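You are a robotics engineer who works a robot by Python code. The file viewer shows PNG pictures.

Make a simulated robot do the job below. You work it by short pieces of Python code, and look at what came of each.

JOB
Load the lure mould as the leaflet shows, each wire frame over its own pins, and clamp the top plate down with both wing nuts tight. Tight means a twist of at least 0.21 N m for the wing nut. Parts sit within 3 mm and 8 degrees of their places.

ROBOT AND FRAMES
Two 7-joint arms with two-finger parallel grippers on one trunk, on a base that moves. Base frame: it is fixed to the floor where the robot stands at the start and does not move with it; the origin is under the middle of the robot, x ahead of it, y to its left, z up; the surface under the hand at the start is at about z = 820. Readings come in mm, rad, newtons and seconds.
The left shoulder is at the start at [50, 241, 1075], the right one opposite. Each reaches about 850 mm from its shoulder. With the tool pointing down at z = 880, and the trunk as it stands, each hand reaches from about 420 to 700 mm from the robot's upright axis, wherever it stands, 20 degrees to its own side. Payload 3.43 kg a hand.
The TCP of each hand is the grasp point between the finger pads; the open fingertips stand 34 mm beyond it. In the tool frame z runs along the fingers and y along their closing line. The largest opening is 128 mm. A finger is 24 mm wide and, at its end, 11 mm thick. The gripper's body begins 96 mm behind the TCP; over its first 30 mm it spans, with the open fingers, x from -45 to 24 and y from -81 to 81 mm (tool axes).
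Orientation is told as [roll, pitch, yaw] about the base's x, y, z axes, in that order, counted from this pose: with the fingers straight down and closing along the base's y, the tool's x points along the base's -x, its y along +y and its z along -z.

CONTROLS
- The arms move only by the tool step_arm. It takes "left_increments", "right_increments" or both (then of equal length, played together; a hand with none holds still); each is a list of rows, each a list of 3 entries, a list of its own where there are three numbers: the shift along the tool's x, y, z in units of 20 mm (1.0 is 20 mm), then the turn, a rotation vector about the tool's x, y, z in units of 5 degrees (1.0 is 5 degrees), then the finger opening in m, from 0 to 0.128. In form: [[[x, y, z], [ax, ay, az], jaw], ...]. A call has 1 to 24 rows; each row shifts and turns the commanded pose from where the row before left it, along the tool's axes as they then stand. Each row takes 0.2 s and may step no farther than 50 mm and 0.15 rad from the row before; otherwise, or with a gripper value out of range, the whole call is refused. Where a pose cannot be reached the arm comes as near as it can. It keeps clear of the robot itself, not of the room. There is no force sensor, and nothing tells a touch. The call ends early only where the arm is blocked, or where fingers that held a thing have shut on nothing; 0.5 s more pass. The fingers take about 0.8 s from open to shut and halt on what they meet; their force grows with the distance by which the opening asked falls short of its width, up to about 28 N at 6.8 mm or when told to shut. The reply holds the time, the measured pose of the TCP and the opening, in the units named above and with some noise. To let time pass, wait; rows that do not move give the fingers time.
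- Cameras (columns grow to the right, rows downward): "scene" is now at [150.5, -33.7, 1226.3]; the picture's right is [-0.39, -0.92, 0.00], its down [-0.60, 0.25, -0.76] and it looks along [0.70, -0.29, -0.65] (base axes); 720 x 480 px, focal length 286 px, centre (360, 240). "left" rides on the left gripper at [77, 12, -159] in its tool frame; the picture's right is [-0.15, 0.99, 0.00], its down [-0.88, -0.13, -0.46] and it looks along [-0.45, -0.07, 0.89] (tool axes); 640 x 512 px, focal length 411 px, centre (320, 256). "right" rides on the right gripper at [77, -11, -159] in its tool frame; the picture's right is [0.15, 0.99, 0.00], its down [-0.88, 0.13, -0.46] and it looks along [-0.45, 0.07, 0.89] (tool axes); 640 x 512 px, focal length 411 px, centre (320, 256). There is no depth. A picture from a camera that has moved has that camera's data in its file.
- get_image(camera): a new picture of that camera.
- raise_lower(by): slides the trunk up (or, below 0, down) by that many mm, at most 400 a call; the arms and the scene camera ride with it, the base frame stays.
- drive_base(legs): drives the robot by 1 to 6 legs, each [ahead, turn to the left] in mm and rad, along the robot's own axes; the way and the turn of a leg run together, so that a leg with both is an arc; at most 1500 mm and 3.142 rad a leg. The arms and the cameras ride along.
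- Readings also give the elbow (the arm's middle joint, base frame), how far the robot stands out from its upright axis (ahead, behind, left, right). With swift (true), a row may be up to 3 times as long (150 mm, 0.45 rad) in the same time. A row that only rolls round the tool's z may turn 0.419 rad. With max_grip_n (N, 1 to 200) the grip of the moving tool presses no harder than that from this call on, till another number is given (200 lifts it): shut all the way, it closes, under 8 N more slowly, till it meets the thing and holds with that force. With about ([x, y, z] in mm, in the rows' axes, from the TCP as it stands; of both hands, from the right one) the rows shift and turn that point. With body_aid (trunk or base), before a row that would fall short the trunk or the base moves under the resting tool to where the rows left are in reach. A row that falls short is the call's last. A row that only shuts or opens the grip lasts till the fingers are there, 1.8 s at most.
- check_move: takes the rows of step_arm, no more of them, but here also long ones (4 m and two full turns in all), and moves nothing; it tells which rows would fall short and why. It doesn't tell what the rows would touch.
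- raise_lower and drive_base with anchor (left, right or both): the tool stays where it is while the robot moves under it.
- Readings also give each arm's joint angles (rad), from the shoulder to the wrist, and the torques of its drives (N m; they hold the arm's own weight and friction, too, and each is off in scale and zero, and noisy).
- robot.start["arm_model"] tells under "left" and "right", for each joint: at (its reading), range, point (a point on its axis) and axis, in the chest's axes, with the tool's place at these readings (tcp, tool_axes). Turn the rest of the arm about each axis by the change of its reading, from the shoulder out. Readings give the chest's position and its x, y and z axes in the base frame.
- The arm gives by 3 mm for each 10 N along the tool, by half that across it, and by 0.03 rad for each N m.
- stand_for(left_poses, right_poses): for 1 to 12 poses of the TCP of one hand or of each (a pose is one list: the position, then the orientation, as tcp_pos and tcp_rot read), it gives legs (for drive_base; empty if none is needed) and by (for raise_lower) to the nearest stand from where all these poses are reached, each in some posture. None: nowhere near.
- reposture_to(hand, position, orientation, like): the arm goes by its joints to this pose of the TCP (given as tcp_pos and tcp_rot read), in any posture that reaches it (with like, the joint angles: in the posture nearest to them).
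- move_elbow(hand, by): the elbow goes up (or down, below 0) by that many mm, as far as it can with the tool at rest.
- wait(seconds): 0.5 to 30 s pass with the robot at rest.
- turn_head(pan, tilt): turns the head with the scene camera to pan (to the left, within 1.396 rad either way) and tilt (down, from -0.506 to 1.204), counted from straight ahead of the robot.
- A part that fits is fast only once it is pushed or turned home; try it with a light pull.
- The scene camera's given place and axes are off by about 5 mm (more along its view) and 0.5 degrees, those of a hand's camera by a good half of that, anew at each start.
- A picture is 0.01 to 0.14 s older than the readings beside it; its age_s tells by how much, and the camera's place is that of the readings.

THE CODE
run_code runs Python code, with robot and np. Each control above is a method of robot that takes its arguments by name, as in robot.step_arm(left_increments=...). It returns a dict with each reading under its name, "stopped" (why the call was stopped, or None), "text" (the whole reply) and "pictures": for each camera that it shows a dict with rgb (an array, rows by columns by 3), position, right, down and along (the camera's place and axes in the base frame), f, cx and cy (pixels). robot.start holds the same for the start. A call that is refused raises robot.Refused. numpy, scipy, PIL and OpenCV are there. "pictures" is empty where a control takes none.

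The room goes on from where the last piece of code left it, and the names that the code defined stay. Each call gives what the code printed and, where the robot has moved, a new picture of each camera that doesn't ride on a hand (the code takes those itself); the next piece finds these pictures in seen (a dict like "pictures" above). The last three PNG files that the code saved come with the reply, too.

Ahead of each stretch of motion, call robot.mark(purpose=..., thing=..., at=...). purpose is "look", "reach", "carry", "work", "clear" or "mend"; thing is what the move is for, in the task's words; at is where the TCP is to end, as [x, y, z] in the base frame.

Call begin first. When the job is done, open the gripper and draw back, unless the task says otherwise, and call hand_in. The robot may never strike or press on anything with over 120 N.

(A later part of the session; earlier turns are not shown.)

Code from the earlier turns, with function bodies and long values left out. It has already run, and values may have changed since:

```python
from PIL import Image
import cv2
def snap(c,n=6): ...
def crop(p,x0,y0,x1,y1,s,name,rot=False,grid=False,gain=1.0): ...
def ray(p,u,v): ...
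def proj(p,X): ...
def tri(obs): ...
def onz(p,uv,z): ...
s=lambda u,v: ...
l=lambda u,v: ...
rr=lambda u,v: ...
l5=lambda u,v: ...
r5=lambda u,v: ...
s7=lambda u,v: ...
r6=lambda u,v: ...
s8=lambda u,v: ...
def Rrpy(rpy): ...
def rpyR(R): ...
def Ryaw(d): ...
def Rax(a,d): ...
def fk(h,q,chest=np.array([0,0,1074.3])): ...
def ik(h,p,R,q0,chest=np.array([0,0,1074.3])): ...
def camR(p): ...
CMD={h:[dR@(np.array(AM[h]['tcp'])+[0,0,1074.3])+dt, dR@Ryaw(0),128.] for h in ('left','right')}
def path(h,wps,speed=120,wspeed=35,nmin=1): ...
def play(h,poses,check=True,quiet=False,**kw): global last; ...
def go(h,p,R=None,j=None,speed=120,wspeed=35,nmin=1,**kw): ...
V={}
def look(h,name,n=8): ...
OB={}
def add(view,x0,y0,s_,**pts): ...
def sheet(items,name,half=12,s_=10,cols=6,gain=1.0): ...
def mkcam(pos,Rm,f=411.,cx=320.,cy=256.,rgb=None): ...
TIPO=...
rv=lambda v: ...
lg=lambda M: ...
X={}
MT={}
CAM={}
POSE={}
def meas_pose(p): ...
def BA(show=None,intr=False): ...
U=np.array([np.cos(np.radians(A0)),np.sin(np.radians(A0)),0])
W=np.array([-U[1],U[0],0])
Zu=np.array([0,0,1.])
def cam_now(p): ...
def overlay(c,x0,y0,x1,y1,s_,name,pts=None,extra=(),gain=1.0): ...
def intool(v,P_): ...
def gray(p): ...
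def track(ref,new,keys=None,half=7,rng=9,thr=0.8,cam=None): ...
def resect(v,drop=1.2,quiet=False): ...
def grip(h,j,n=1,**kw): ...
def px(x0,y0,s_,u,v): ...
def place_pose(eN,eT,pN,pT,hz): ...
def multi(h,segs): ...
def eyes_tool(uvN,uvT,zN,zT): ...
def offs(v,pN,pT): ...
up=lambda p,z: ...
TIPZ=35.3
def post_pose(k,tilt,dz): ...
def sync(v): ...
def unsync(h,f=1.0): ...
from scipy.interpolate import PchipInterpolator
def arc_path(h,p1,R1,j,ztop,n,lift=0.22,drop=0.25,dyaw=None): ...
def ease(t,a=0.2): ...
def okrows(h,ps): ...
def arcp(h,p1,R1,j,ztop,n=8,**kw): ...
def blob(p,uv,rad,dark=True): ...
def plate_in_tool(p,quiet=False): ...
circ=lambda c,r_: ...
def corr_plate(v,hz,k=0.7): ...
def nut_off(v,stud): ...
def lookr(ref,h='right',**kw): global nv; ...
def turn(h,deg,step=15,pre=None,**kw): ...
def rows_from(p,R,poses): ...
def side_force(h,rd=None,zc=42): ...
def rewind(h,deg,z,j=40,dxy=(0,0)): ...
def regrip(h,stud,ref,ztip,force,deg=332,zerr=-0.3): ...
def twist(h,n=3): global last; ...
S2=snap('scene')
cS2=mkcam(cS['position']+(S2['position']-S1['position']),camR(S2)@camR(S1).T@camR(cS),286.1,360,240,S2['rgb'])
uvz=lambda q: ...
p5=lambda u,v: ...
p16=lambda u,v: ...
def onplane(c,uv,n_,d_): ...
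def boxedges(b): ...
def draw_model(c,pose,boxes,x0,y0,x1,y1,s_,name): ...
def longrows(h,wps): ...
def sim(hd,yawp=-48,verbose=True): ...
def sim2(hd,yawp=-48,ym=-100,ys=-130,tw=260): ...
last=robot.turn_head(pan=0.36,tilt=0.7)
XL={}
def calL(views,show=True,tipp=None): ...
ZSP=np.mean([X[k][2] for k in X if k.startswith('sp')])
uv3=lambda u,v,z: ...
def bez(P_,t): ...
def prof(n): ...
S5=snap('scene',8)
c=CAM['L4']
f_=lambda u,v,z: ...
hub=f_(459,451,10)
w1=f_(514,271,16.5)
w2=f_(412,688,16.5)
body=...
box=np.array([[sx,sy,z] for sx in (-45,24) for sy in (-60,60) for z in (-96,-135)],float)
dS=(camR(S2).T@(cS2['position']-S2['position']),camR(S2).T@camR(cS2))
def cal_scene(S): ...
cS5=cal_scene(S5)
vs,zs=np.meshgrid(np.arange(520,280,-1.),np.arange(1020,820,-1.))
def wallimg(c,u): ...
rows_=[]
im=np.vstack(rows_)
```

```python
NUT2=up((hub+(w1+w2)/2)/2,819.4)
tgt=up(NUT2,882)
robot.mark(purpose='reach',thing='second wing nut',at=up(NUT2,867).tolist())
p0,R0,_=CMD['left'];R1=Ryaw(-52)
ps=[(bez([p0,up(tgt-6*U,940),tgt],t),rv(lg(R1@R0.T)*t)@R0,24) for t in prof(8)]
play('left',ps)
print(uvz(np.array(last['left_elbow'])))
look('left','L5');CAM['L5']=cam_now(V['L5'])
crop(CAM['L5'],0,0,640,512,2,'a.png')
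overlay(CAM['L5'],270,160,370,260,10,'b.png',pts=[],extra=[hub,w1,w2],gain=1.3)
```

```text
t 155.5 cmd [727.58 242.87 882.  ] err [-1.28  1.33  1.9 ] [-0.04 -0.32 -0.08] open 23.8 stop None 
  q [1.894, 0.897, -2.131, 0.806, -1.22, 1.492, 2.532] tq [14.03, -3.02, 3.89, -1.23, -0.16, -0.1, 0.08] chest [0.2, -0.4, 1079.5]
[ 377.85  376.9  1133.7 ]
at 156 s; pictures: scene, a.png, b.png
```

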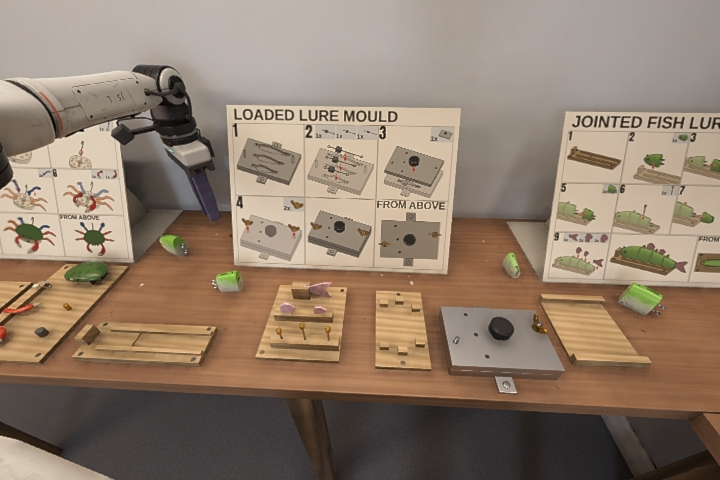

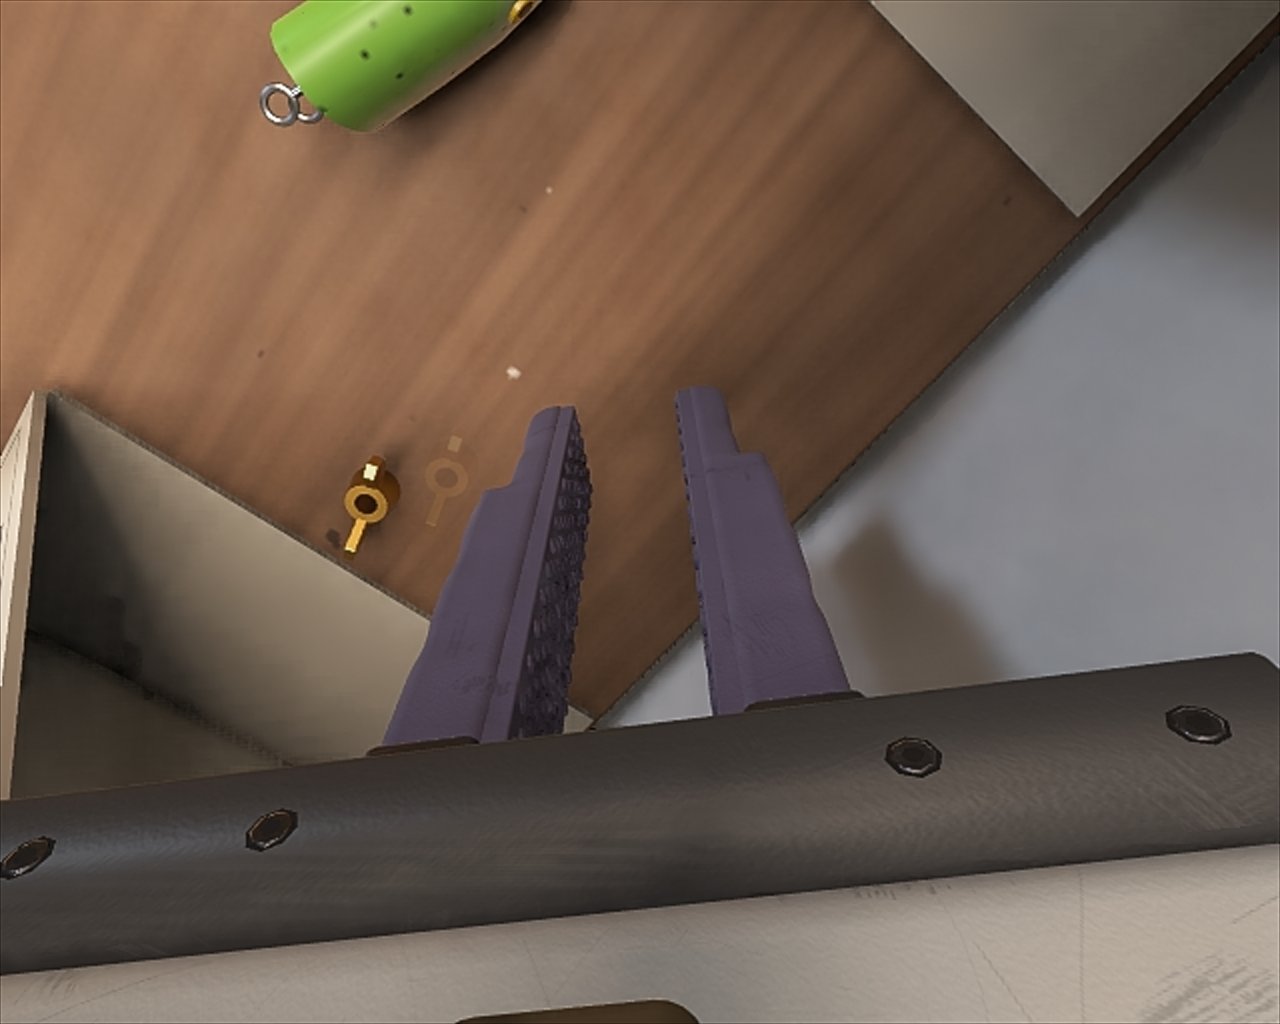

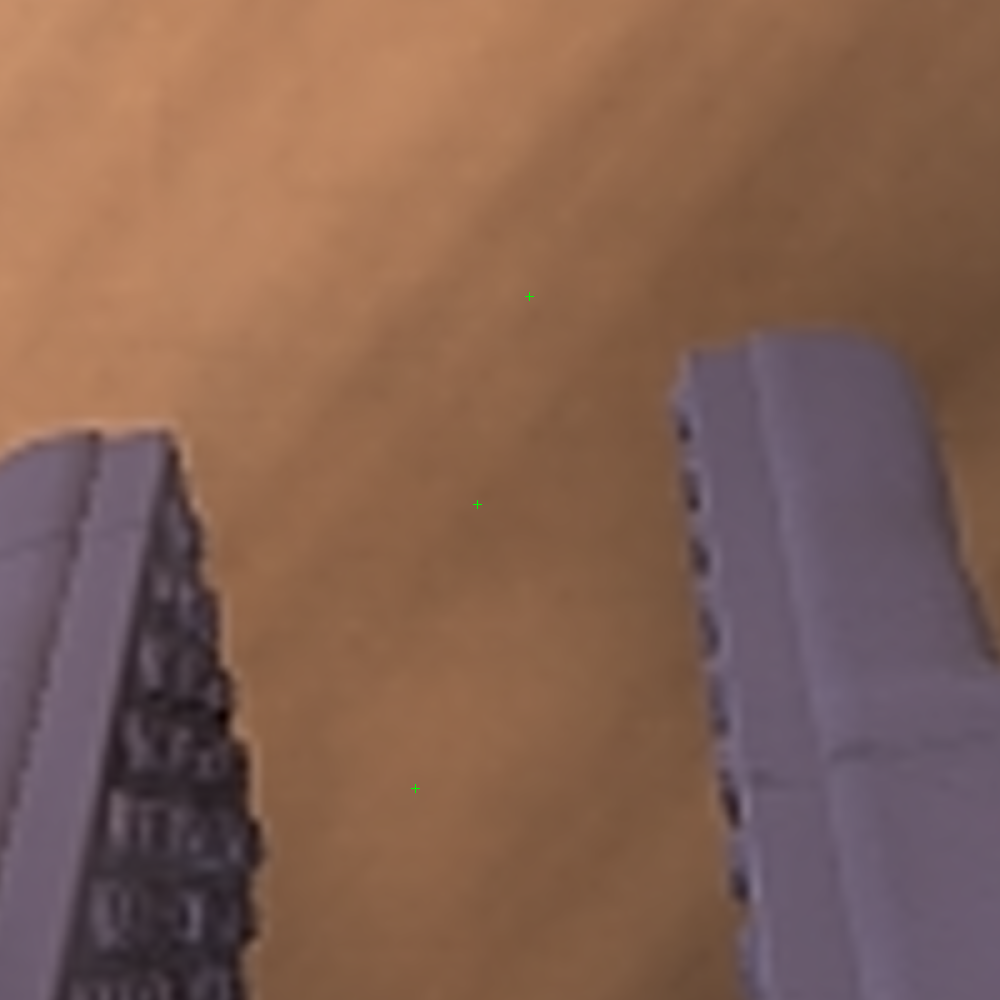

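```python
a=snap('left',1)
look('left','L6');CAM['L6']=cam_now(V['L6'])
crop(CAM['L6'],0,0,640,512,2,'a.png')
crop(CAM['L6'],130,200,230,300,10,'b.png',gain=1.3)
S6=snap('scene',8);crop(S6,100,50,340,310,4,'s.png')
print(np.abs(a['rgb']-V['L6']['rgb'])[200:300,130:230].max(),robot.get_image(camera='left')['text'][:300])
```

```text
23.125 taken
at 156 s; pictures: a.png, b.png, s.png
```

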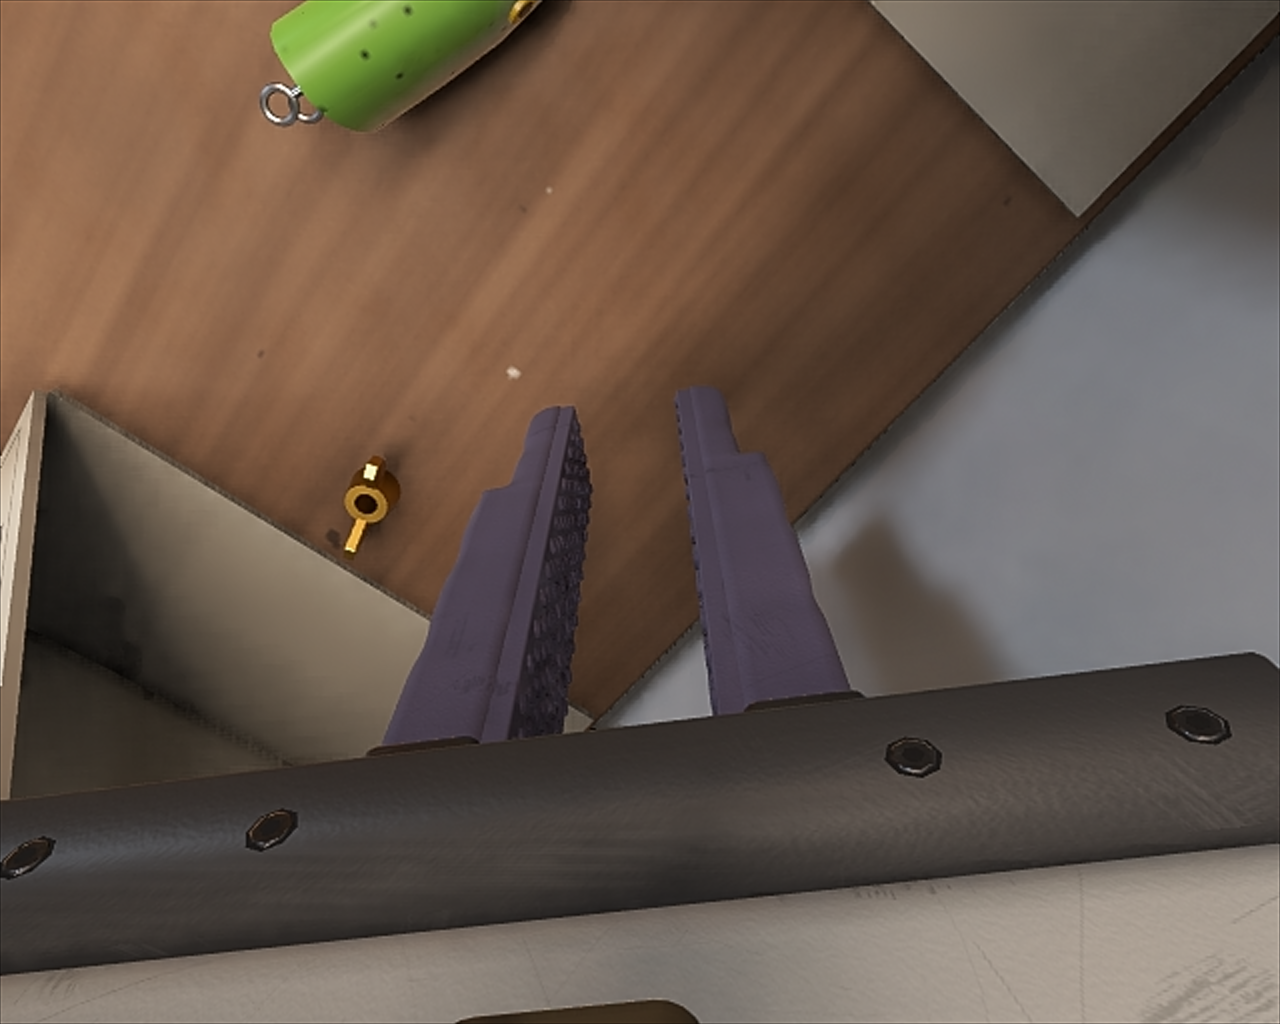

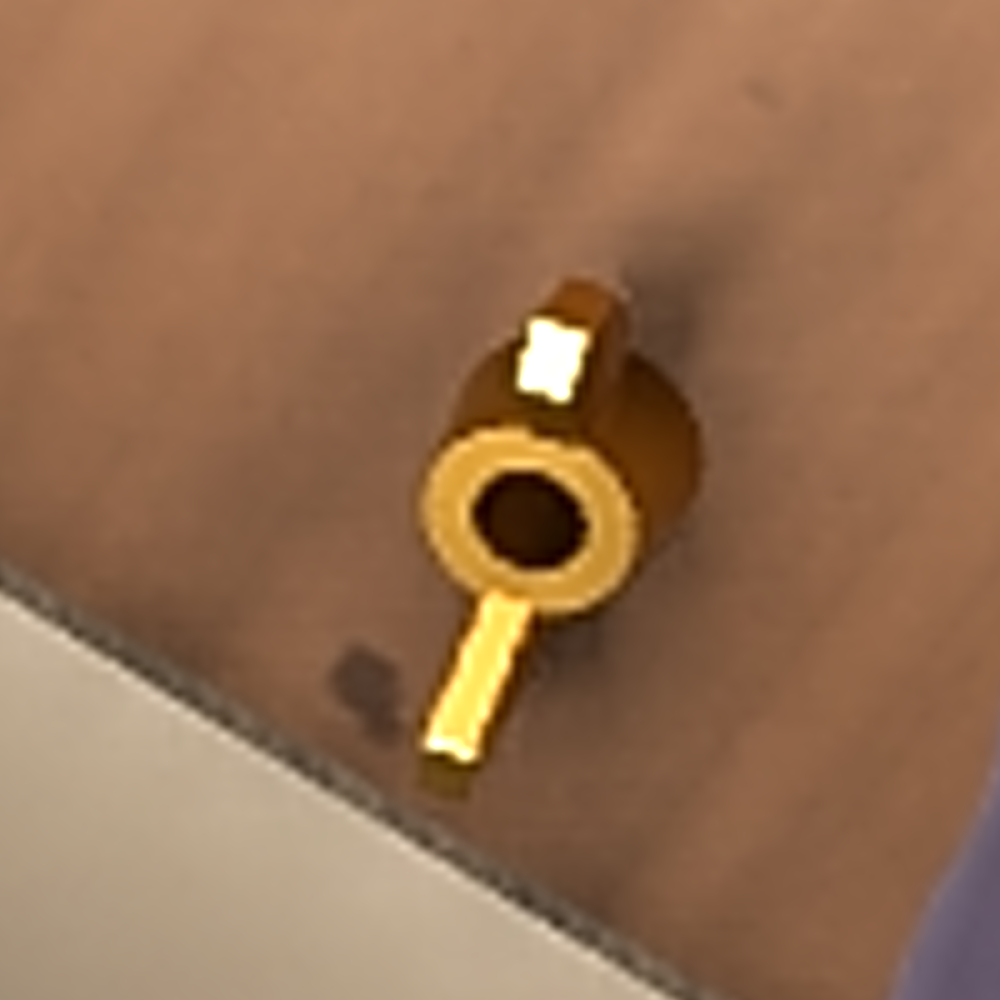

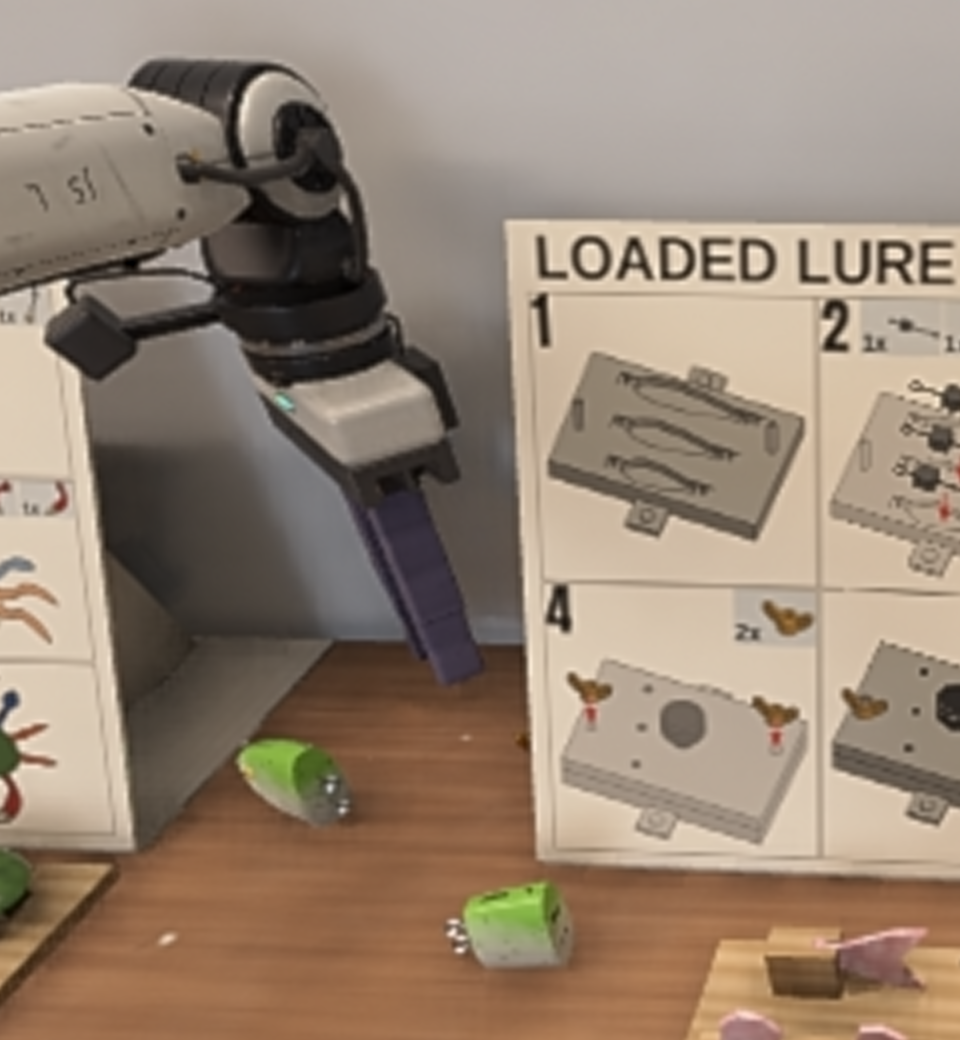

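```python
c=CAM['L6']
pts={'sp20':(513,372),'sp21':(549,190),'sp22':(261,353),'sp23':(1006,201),'sp24':(523,209)}
for k,uv in pts.items():
    OB[('L6',k)]=(np.array(uv)+.5)/2;XL[k]=X[k]=onz(c,OB[('L6',k)],ZSP)
for k,uv,z in [('crabc',(1078,217),821),('leafc',(49,391),821)]:
    OB[('L6',k)]=(np.array(uv)+.5)/2;XL[k]=X[k]=onz(c,OB[('L6',k)],z)
print(track('L6','L4',half=6,rng=4,thr=.7))
TIPO+=[('left',23.8,1,-1,tuple(px(270,160,10,171,432))),('left',23.8,1,1,tuple(px(270,160,10,683,352)))]
calL(['L2','L3','L4','L6'])
c=CAM['L6']
f_=lambda u,v,z:onz(c,px(130,200,10,u,v),819.4+z)
hub=f_(530,520,10);w1=f_(552,360,16.5);w2=f_(446,778,16.5)
print(hub,uvz(hub),w1,w2,(w1+w2)/2,np.linalg.norm(w1-w2),np.degrees(np.arctan2(*(w2-w1)[[1,0]])))
crop(c,0,170,240,410,4,'a.png',gain=1.6)
crop(CAM['L4'],80,170,320,410,4,'b.png',gain=1.2)
```

```text
{'sp20': array([314.39, 177.63]), 'sp21': array([328.6 , 115.76]), 'sp22': array([228.58, 173.41]), 'sp23': array([482.31, 114.99]), 'sp24': array([319.79, 122.39]), 'crabc': array([506.74, 119.58]), 'leafc': array([158.65, 187.15])}
cost 48.65925260069981 109 mount [ 0.78  1.74  0.24 -0.69 -0.07  0.68  0.28  0.8  -0.1 ] sd [0.3  0.3  0.36 0.26 0.27 0.18 0.08 0.08 0.23]
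crabc [799.13 343.09 824.51] [734.8  465.16 824.51] [1.98 0.6  3.95]
leafc [585.81 173.38 829.1 ] [551.01 263.85 829.1 ] [0.6  0.84 1.28]
sp20 [692.62 235.36 819.21] [646.68 341.94 819.21] [0.36 0.41 0.25]
sp21 [680.14 282.94 819.2 ] [626.83 386.95 819.2 ] [0.36 0.38 0.25]
sp22 [629.73 206.38 819.23] [589.17 303.37 819.23] [0.38 0.45 0.25]
sp23 [783.01 337.64 819.21] [719.76 457.23 819.21] [0.45 0.41 0.25]
sp24 [676.41 275.61 819.21] [624.31 379.12 819.21] [0.36 0.39 0.25]
L2 13 d [-0.41  0.27  0.17  0.    0.24  0.11] rms 0.21 pp_nr [-0.67  0.19] vs cmd [-0.04  0.24  0.49] [0.   0.06 0.1 ]
L3 19 d [ 0.04 -0.69 -0.02 -0.41 -0.09  0.18] rms 0.20 pp_nr [-0.52  0.53] vs cmd [-0.77  0.55  0.44] [-0.06 -0.07  0.08]
L4 7 d [ 0.16  0.35  0.3   0.18 -0.08  0.04] rms 0.14 leafc [0.04 0.36] vs cmd [-0.79  1.15  0.41] [0.25 0.05 0.4 ]
L6 7 d [-0.16 -0.35 -0.45 -0.1  -0.   -0.01] rms 0.09 leafc [-0.02 -0.23] vs cmd [-1.93  1.21  0.72] [ 0.06 -0.35 -0.03]
[672.13 182.69 829.4 ] [634.78 286.7  829.4 ] [670.15 196.57 835.9 ] [674.32 168.58 835.9 ] [672.24 182.57 835.9 ] 28.297845089306552 -81.52013387839413
at 156 s; pictures: a.png, b.png
```

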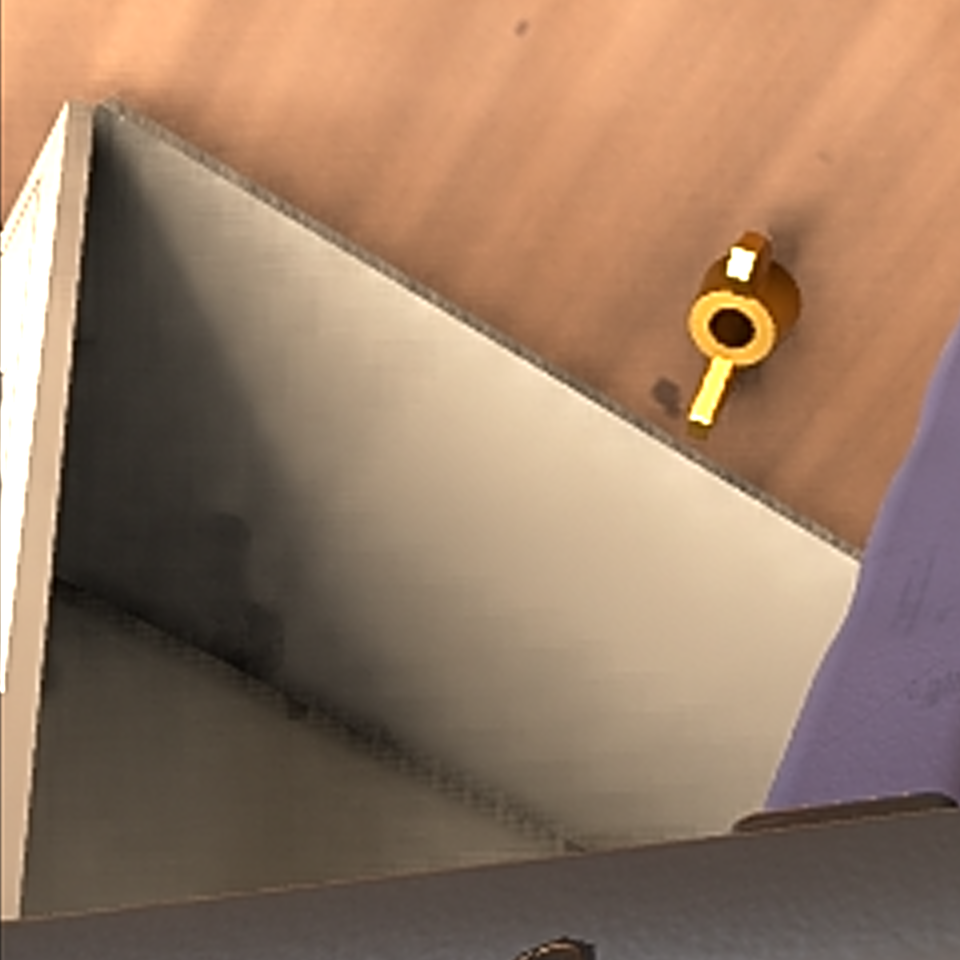

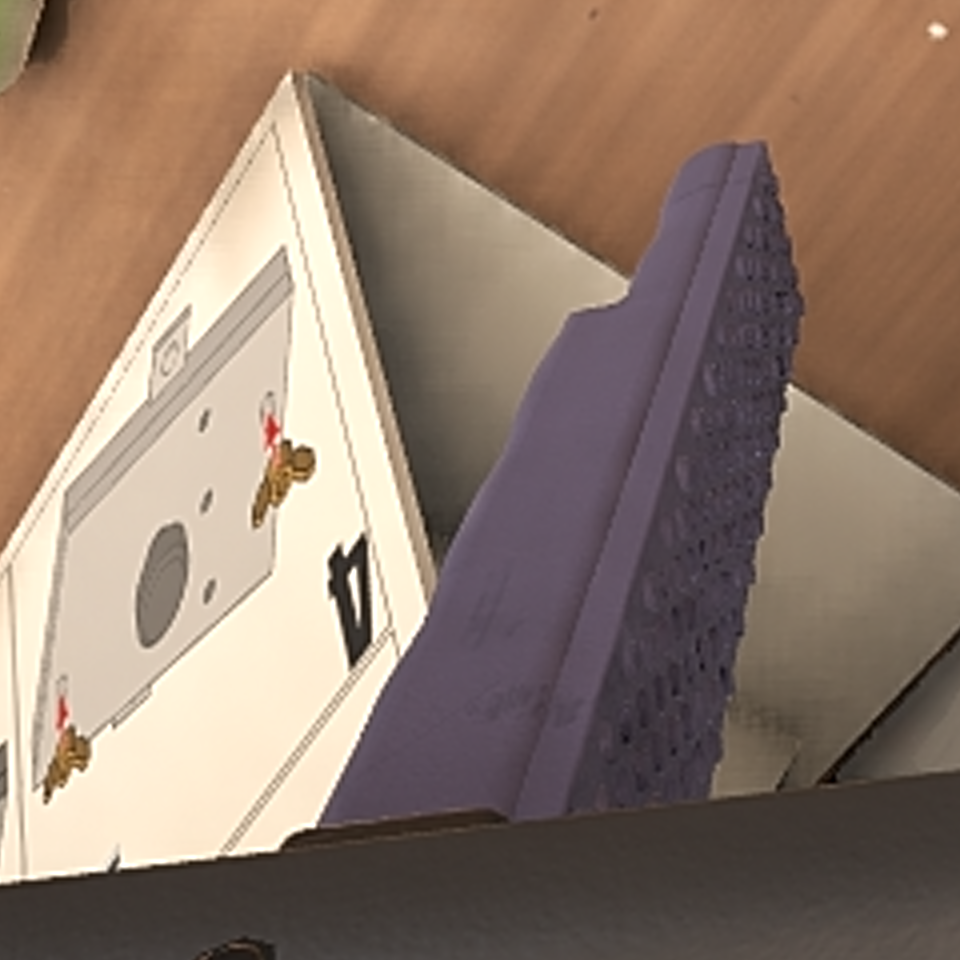

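```python
NUT2=up((hub+(w1+w2)/2)/2,819.4);YN=-81.5
def boxpts(lo,hi,st=4):
    g=[np.linspace(a,b,max(2,int((b-a)/st)+1)) for a,b in zip(lo,hi)]
    return np.stack(np.meshgrid(*g),-1).reshape(-1,3)
th=np.radians(np.arange(0,360,10))
parts={'body':boxpts((-24,-60,-135),(24,60,-96)),'bump':boxpts((-45,-25,-140),(-24,25,-96)),'box':boxpts((-45,-62,-135),(24,62,-96)),
 'fing':boxpts((-15,-30,-96),(15,30,20)),'wrist':np.array([[45*np.cos(t),45*np.sin(t),z] for t in th for z in np.arange(-280,-135,6)]),
 'cam':MT['left'][0]+boxpts((-33,-23,-28),(33,23,4))@MT['left'][1].T}
def panel_dist(P_,v0,v1):
    q=np.stack([P_@U,P_@W,P_[:,2]],1);a=np.array([548,820.]);b=np.array([703,1083.]);d=(b-a)/np.linalg.norm(b-a)
    s=np.clip((q[:,[0,2]]-a)@d,0,np.linalg.norm(b-a));e=np.linalg.norm(q[:,[0,2]]-a-s[:,None]*d,axis=1)
    dv=np.maximum(0,np.maximum(v0-q[:,1],q[:,1]-v1));return np.hypot(np.maximum(e-3,0),dv).min()
def clr(ps):
    for k,P_ in parts.items():
        o=np.array([[panel_dist(p+P_@R.T,-162,261),panel_dist(p+P_@R.T,464,900),750-((p+P_@R.T)@U).max()] for p,R,j in ps]);print(k,o.min(0),o.argmin(0))
LEAN=20
RG=Ryaw(YN)@Rax(np.array([0,1.,0]),-LEAN);ex=Ryaw(YN)[:,0];print(RG[:,2],ex)
tipG=NUT2+1.0*ex+[0,0,13.2]
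p0,R0,_=CMD['left'];t0=p0+R0@[0,0,TIPZ];t1=tipG+[1,-0.6,1.5]
ps=[]
for t in prof(10):
    R=rv(lg(RG@R0.T)*min(1,t/0.75))@R0;tp=bez([t0,up(t1+8*ex,853),t1-14*RG[:,2],t1],t);ps.append((tp-R@[0,0,TIPZ],R,18));print(uvz(tp))
clr(ps);print(okrows('left',ps),robot.check_move(left_increments=rows_from(p0,R0,ps))['text'])
```

```text
[ 0.05 -0.34 -0.94] [-0.15  0.99  0.  ]
[674.2  347.41 847.45]
[664.11 334.26 848.55]
[652.88 319.27 849.24]
[644.93 308.13 848.94]
[639.72 300.2  847.7 ]
[636.71 294.81 845.56]
[635.38 291.29 842.59]
[635.18 288.99 838.83]
[635.44 287.75 835.76]
[635.62 287.16 834.1 ]
body [23.36 59.88 17.98] [1 0 0]
bump [ 17.83 116.74  27.6 ] [3 0 0]
box [ 5.35 59.14  1.62] [1 0 0]
fing [24.02 88.82 44.22] [8 0 0]
wrist [34.38 68.31 32.76] [2 0 0]
cam [129.41   9.68  84.12] [0 9 0]
True every row is in reach
at 156 s; pictures: scene
```

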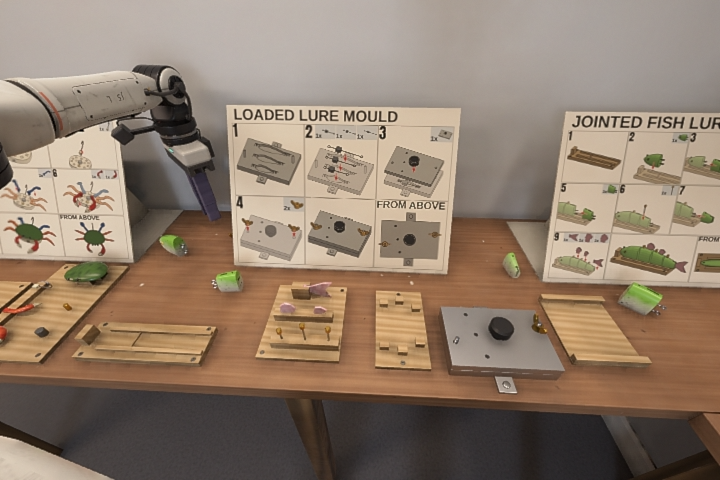

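```python
cS6=cal_scene(S6);p,R=POSE['L6']
def corners(lo,hi): return np.array([[x,y,z] for x in (lo[0],hi[0]) for y in (lo[1],hi[1]) for z in (lo[2],hi[2])],float)
ex_=list(p+(MT['left'][0]+corners((-33,-23,-28),(33,23,4))@MT['left'][1].T)@R.T)+list(p+corners((-45,-25,-140),(-45,25,-96))@R.T)+list(p+corners((-24,-60,-135),(24,60,-96))@R.T)+[uv3(548,261,820),uv3(703,261,1083),uv3(548,464,820),uv3(703,464,1083)]
overlay(cS6,90,60,270,280,5,'s.png',pts=[],extra=ex_,gain=1.3)
def planG(lean,yaw,off=1.0):
    RG=Ryaw(yaw)@Rax(np.array([0,1.,0]),-lean);ex=Ryaw(yaw)[:,0]
    tipG=NUT2+off*ex+[0,0,11.3+(6-off)*np.tan(np.radians(lean))]
    p0,R0,_=CMD['left'];t0=p0+R0@[0,0,TIPZ];t1=tipG+[1,-0.6,1.5];ps=[]
    for t in prof(10):
        R=rv(lg(RG@R0.T)*min(1,t/0.75))@R0;tp=bez([t0,t0-25*U-8*W,up(t1+3*ex,856),t1-14*RG[:,2],t1],t);ps.append((tp-R@[0,0,TIPZ],R,18))
    return ps,RG,tipG
for lean,yaw in [(15,-81.5),(17,-81.5),(17,-77)]:
    print(lean,yaw);clr(planG(lean,yaw)[0])
```

```text
15 -81.5
body [33.02 56.47 16.09] [1 0 0]
bump [ 14.84 112.7   25.71] [9 0 0]
box [14.51 55.85 -0.27] [2 0 0]
fing [20.3  84.96 42.64] [8 0 0]
wrist [32.37 63.55 30.77] [9 0 0]
cam [132.85  20.07  82.04] [0 9 0]
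17 -81.5
body [33.75 56.   16.23] [1 1 0]
bump [ 19.65 112.36  25.85] [9 0 0]
box [16.17 55.29 -0.13] [2 1 0]
fing [21.89 84.71 42.65] [8 0 0]
wrist [38.44 63.2  30.95] [9 0 0]
cam [133.22  15.76  82.26] [0 9 0]
17 -77
body [33.15 55.48 16.43] [1 1 0]
bump [ 18.68 112.25  25.87] [9 0 0]
box [14.68 54.72  0.01] [2 1 0]
fing [19.99 84.64 42.71] [8 0 0]
wrist [38.67 63.28 31.04] [9 0 0]
cam [132.98  21.77  82.67] [0 0 0]
at 156 s; pictures: s.png
```

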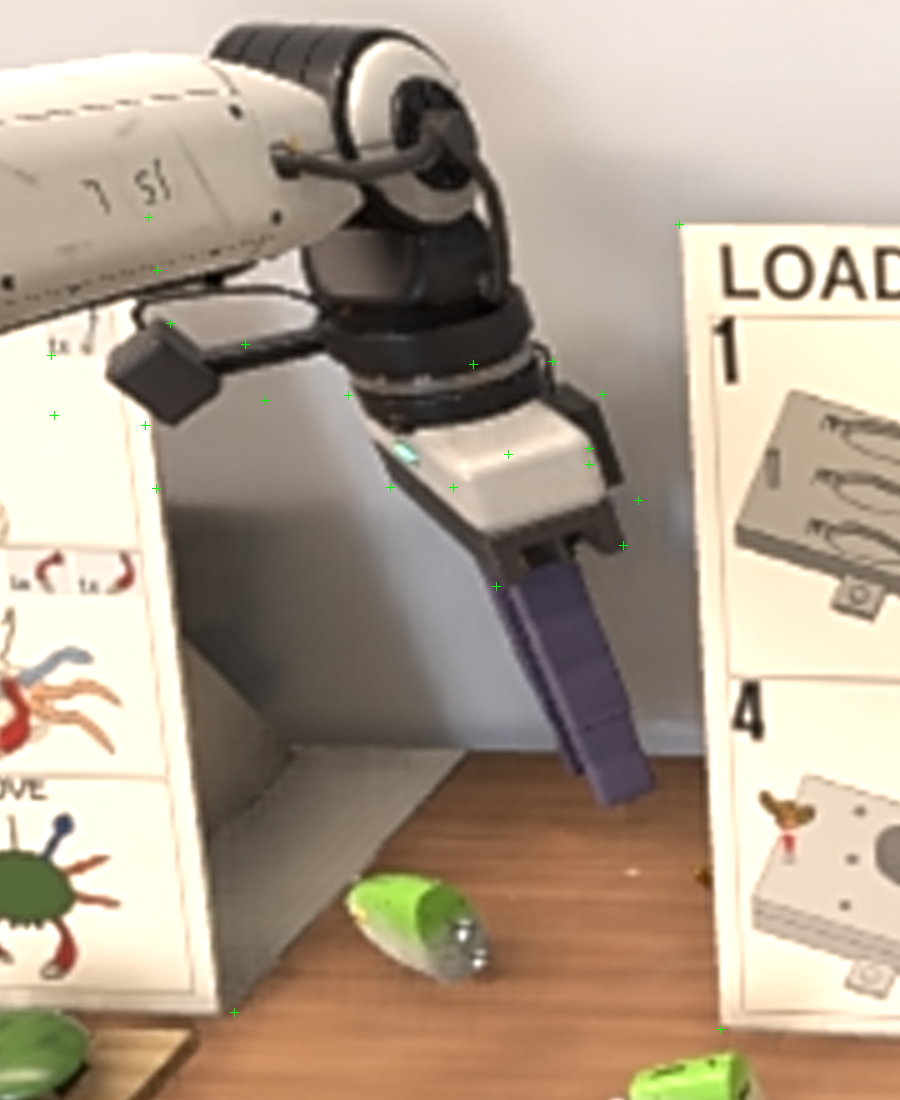

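```python
LEAN=16
ps,RG,tipG=planG(LEAN,YN)
robot.mark(purpose='reach',thing='second wing nut',at=ps[-1][0].tolist())
play('left',ps)
nv=7
n=lookr('L6',h='left',keys=['sp2','crabc','leafc'])
p,R=POSE[n];print('tip err',p+R@[0,0,TIPZ]-tipG,intool(n,NUT2))
crop(CAM[n],0,0,640,512,2,'a.png')
overlay(CAM[n],270,160,370,260,10,'b.png',pts=[],extra=[hub,w1,w2],gain=1.3)
```

```text
t 158.0 cmd [671.6  192.64 867.57] err [-0.9   0.06  1.13] [-0.17  0.09 -0.06] open 17.8 stop None 
  q [1.922, 1.182, -2.026, 1.271, -1.175, 1.319, 2.19] tq [11.38, -3.4, 6.12, -0.85, 0.28, -0.3, -0.01] chest [0.2, -0.4, 1079.5]
L7 3 rms 0.54 pose [671.15 193.67 868.13] [ -0.17 -16.17 -81.48] vs meas [0.57 0.6  0.3 ] vs cmd [-0.45  1.03  0.56] [-0.19  0.13 -0.02]
tip err [0.47 0.32 2.09] [ 2.93 -0.47 49.88]
at 158 s; pictures: scene, a.png, b.png
```

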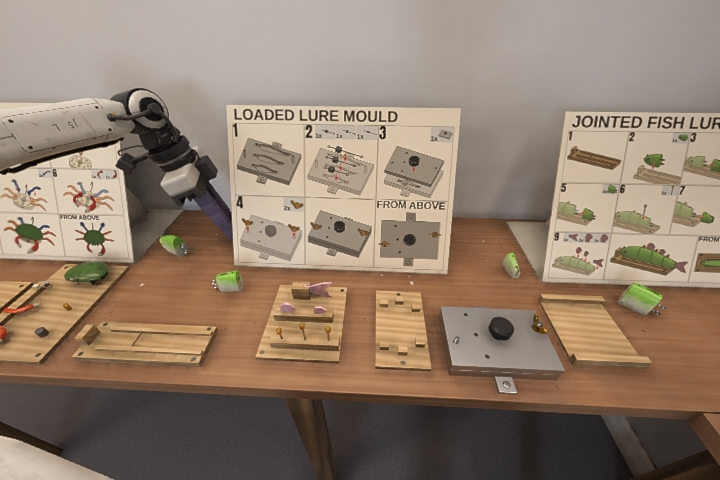

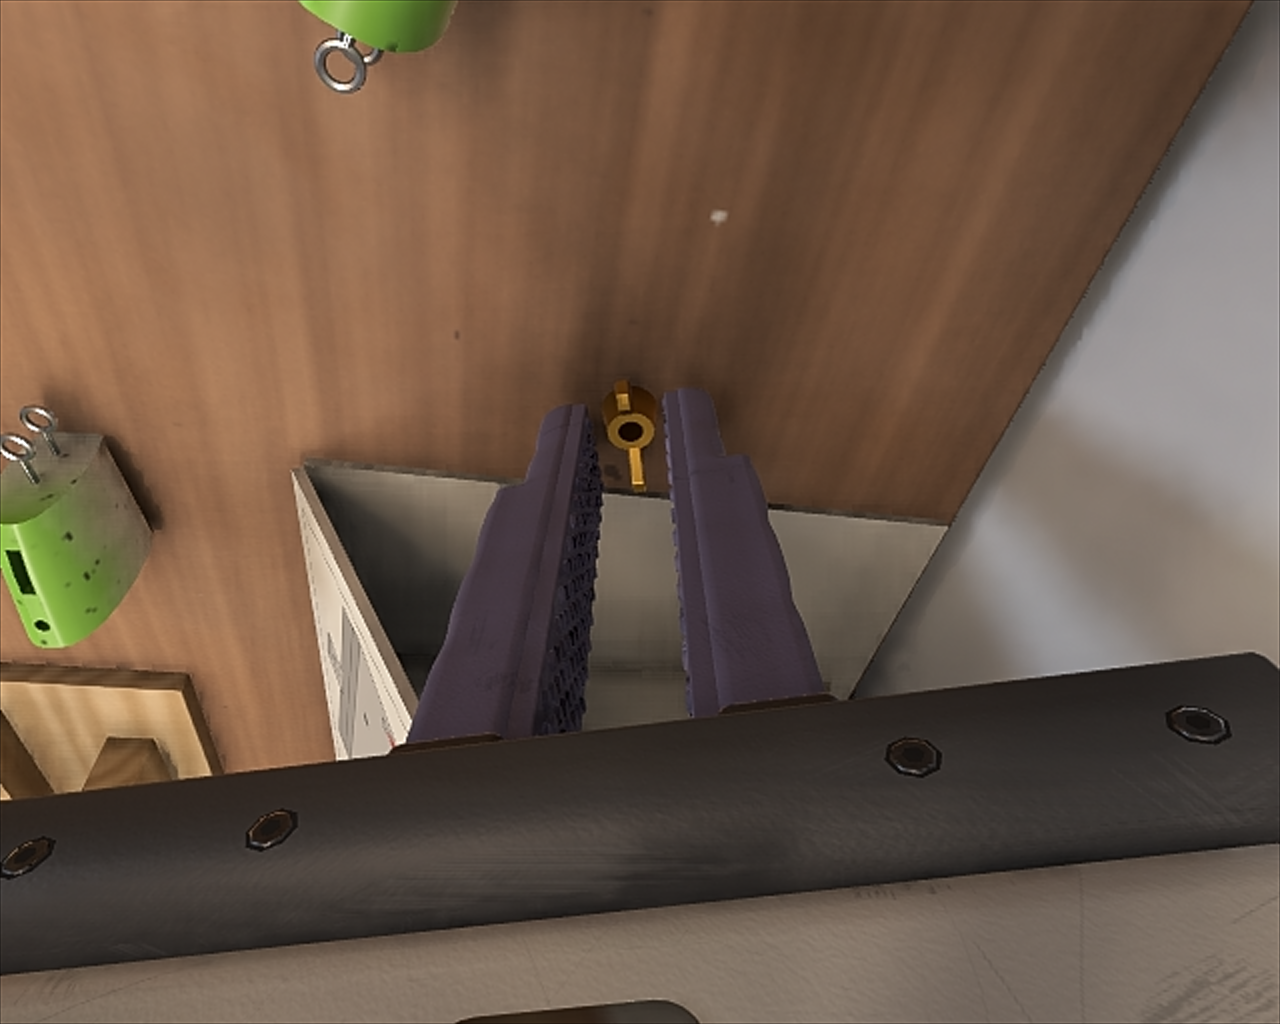

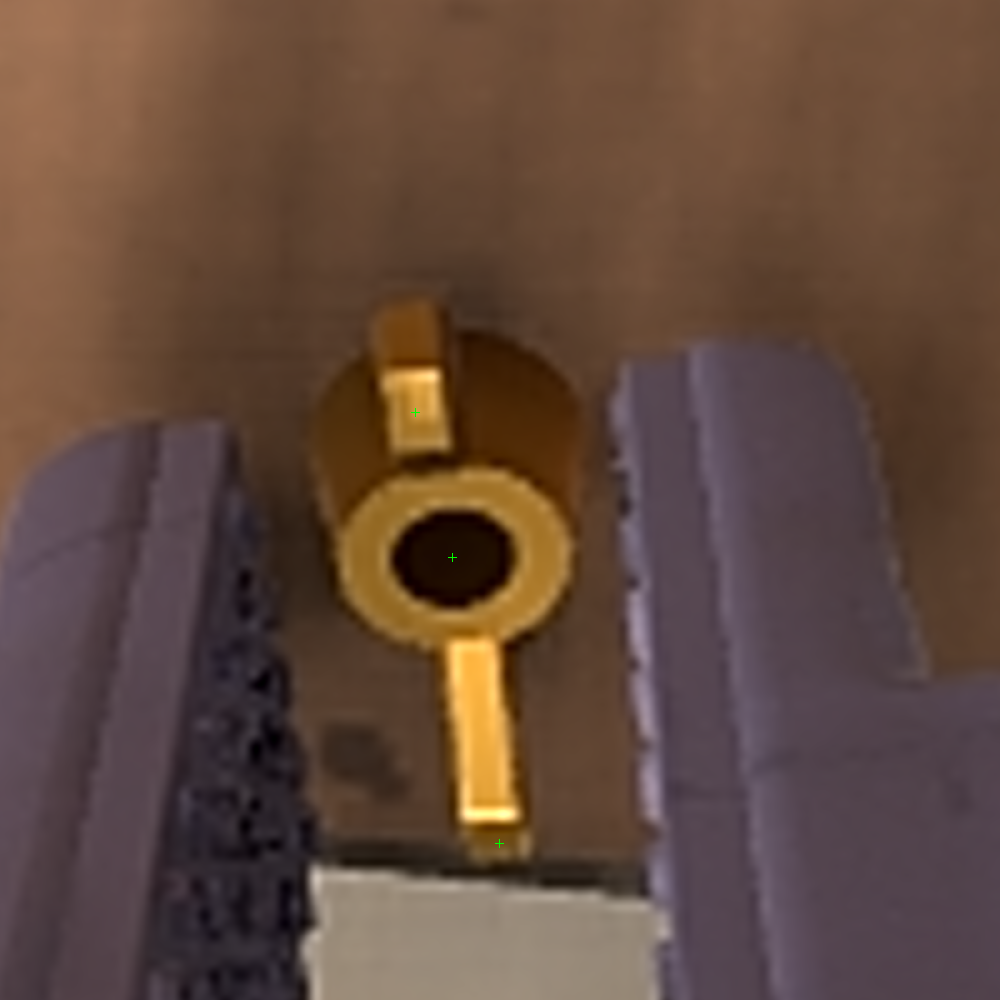

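```python
add('L6',130,200,10,n2_hub=(530,520),n2_w1=(552,360),n2_w2=(446,778))
add('L7',270,160,10,n2_hub=(454,559),n2_w1=(416,410),n2_w2=(495,840))
for k,q in (('n2_hub',hub),('n2_w1',w1),('n2_w2',w2)): XL[k]=X[k]=q
OB.pop(('L7','leafc'),None)
TIPO+=[('left',17.8,1,-1,tuple(px(270,160,10,231,422))),('left',17.8,1,1,tuple(px(270,160,10,620,362)))]
calL(['L2','L3','L4','L6','L7'])
NUT2=up(X['n2_hub'],819.4)
tipG=NUT2+1.0*ex+[0,0,12.7]
p,R=POSE['L7'];e=p+R@[0,0,TIPZ]-tipG;print('tip err',e)
c=CMD['left'];tgt=c[0]-e*[0.8,0.8,0.9]
robot.mark(purpose='reach',thing='second wing nut',at=tgt.tolist())
play('left',[(tgt,c[1],18),(tgt,c[1],18),(tgt,c[1],0)],max_grip_n=22)
n=lookr('L7',h='left',keys=['sp2'])
p,R=POSE[n];print('tip err',p+R@[0,0,TIPZ]-tipG,intool(n,NUT2))
overlay(CAM[n],270,160,370,260,10,'b.png',pts=['n2_hub','n2_w1','n2_w2'],gain=1.3)
```

```text
cost 51.79960564843715 129 mount [ 0.8   1.84  0.21 -0.63 -0.08  0.71  0.28  0.81 -0.1 ] sd [0.29 0.28 0.35 0.25 0.26 0.18 0.07 0.07 0.23]
crabc [798.92 342.89 824.63] [734.63 464.93 824.63] [1.96 0.57 3.94]
leafc [585.62 173.2  829.16] [550.85 263.64 829.16] [0.56 0.8  1.25]
n2_hub [671.94 182.26 829.05] [634.65 286.24 829.05] [0.3  1.26 1.75]
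n2_w1 [669.93 195.74 834.72] [630.54 299.23 834.72] [0.3  1.12 1.67]
n2_w2 [673.95 166.41 833.19] [639.14 270.91 833.19] [0.3  1.4  1.71]
sp20 [692.43 235.11 819.21] [646.53 341.67 819.21] [0.29 0.33 0.25]
sp21 [679.99 282.77 819.2 ] [626.71 386.76 819.2 ] [0.31 0.33 0.25]
sp22 [629.54 206.18 819.22] [589.01 303.16 819.22] [0.31 0.37 0.25]
sp23 [782.87 337.46 819.21] [719.64 457.03 819.21] [0.41 0.38 0.25]
sp24 [676.26 275.43 819.21] [624.18 378.92 819.21] [0.31 0.33 0.25]
L2 13 d [-0.39  0.28  0.14  0.05  0.25  0.14] rms 0.21 pp_nr [-0.67  0.2 ] vs cmd [-0.03  0.26  0.46] [0.01 0.06 0.11]
L3 19 d [ 0.06 -0.67 -0.04 -0.38 -0.1   0.2 ] rms 0.20 pp_nr [-0.53  0.54] vs cmd [-0.75  0.57  0.42] [-0.05 -0.07  0.08]
L4 7 d [ 0.05  0.22  0.33  0.13 -0.03  0.03] rms 0.15 leafc [0.05 0.36] vs cmd [-0.9   1.02  0.44] [0.24 0.06 0.4 ]
L6 10 d [-0.31 -0.53 -0.44 -0.12  0.02 -0.01] rms 0.09 leafc [-0.03 -0.23] vs cmd [-2.08  1.03  0.73] [ 0.05 -0.34 -0.03]
L7 5 d [ 0.26  0.26 -0.05  0.03 -0.02  0.01] rms 0.06 sp20 [ 0.09 -0.11] vs cmd [-0.76  0.69  0.22] [-0.17  0.08 -0.09]
tip err [0.42 0.36 1.78]
t 159.3 cmd [671.26 192.36 865.97] err [-0.26  2.14  0.33] [-0.17  0.09 -0.01] open 2.1 stop None 
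  q [1.918, 1.183, -2.026, 1.272, -1.176, 1.316, 2.19] tq [12.39, -3.19, 5.74, -0.32, 0.16, -0.23, 0.06] chest [0.2, -0.4, 1079.5]
L8 2 rms 0.16 pose [670.54 193.99 865.94] [ -0.09 -16.16 -81.48] vs meas [-0.2  -1.05 -0.02] vs cmd [-0.72  1.63 -0.03] [-0.17  0.06 -0.01]
tip err [ 0.15  1.01 -0.07] [ 1.61 -0.28 47.99]
at 159 s; pictures: scene, b.png
```

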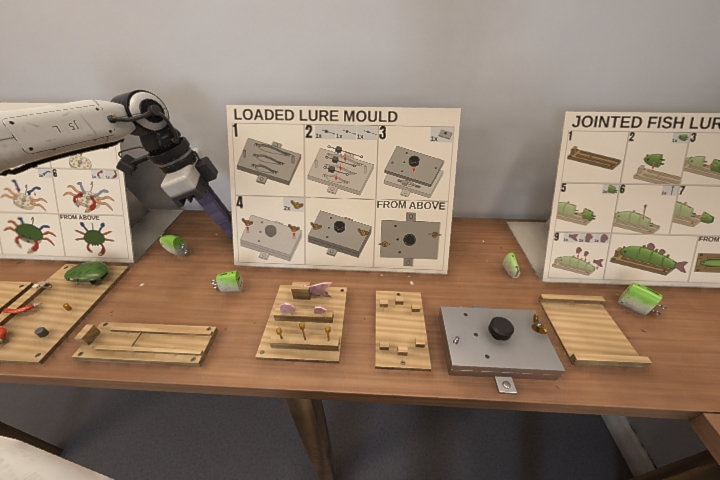

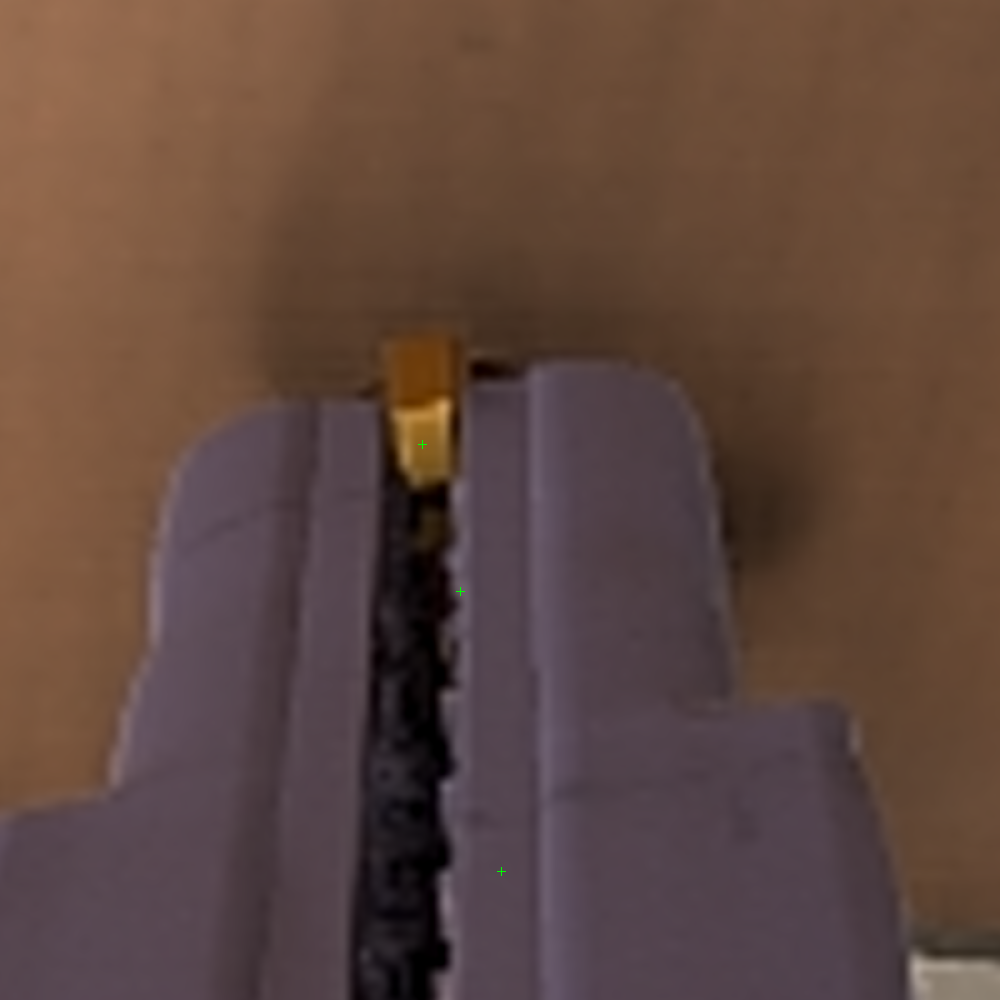

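```python
p,R=POSE['L8'];NB=intool('L8',NUT2)+[0,0.12,0];NAX=R.T@Zu;print(NB,NAX,np.degrees(np.arctan2(-NAX[0],-NAX[2])))
W1T=intool('L8',X['n2_w1'])
LEAN=16.16;RL=Rax(np.array([0,1.,0]),-LEAN);st=X['stud_l_top']
from scipy.interpolate import CubicSpline
def carry(ys,n=24):
    p0,R0,_=CMD['left'];b0=p0+R0@NB
    way=np.array([b0,b0+[0,0,22]+2*W-2*U,uv3(590,295,895),uv3(490,265,930),uv3(420,120,940),uv3(388,-70,925),up(st,890)+6*W,up(st,867)])
    tt=np.array([0,.1,.22,.36,.54,.76,.9,1.]);cs=PchipInterpolator(tt,way)
    yw=PchipInterpolator([0,.15,.5,1],[YN,YN,YN+(ys-YN)*.85,ys])
    return [(cs(t)-Ryaw(yw(t))@RL@NB,Ryaw(yw(t))@RL,0) for t in np.linspace(0,1,n+1)[1:]]
for ys in (-95,-100,-105,-110,-115):
    ps=carry(ys);print(ys,okrows('left',ps),robot.check_move(left_increments=rows_from(*CMD['left'][:2],ps))['text'])
    ps2=ps[1::2]+[(up(st,898),Ryaw(ys-a),0) for a in (0,110,220,330)]
    print('   ',robot.check_move(left_increments=rows_from(*CMD['left'][:2],ps2))['text'])
clr(ps)
print([round(np.linalg.norm(r_[0])*20) for r_ in rows_from(*CMD['left'][:2],ps)])
```

```text
[ 1.61 -0.16 47.99] [-0.28 -0.   -0.96] 16.162552088070356
-95 True every row is in reach
    every row is in reach
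-100 True every row is in reach
    every row is in reach
-105 True every row is in reach
    every row is in reach
-110 True every row is in reach
    every row is in reach
-115 True every row is in reach
    every row is in reach
body [37.67 86.   61.95] [0 3 0]
bump [ 18.85 143.28  89.21] [0 2 0]
box [18.87 85.04 53.94] [0 3 0]
fing [ 15.75 113.35  83.4 ] [2 3 0]
wrist [37.35 85.52 84.7 ] [0 0 0]
cam [139.38  20.14 106.04] [0 0 0]
[7, 10, 15, 26, 28, 27, 34, 35, 28, 33, 40, 43, 39, 38, 40, 40, 37, 31, 26, 26, 21, 12, 10, 9]
at 159 s; pictures: scene
```

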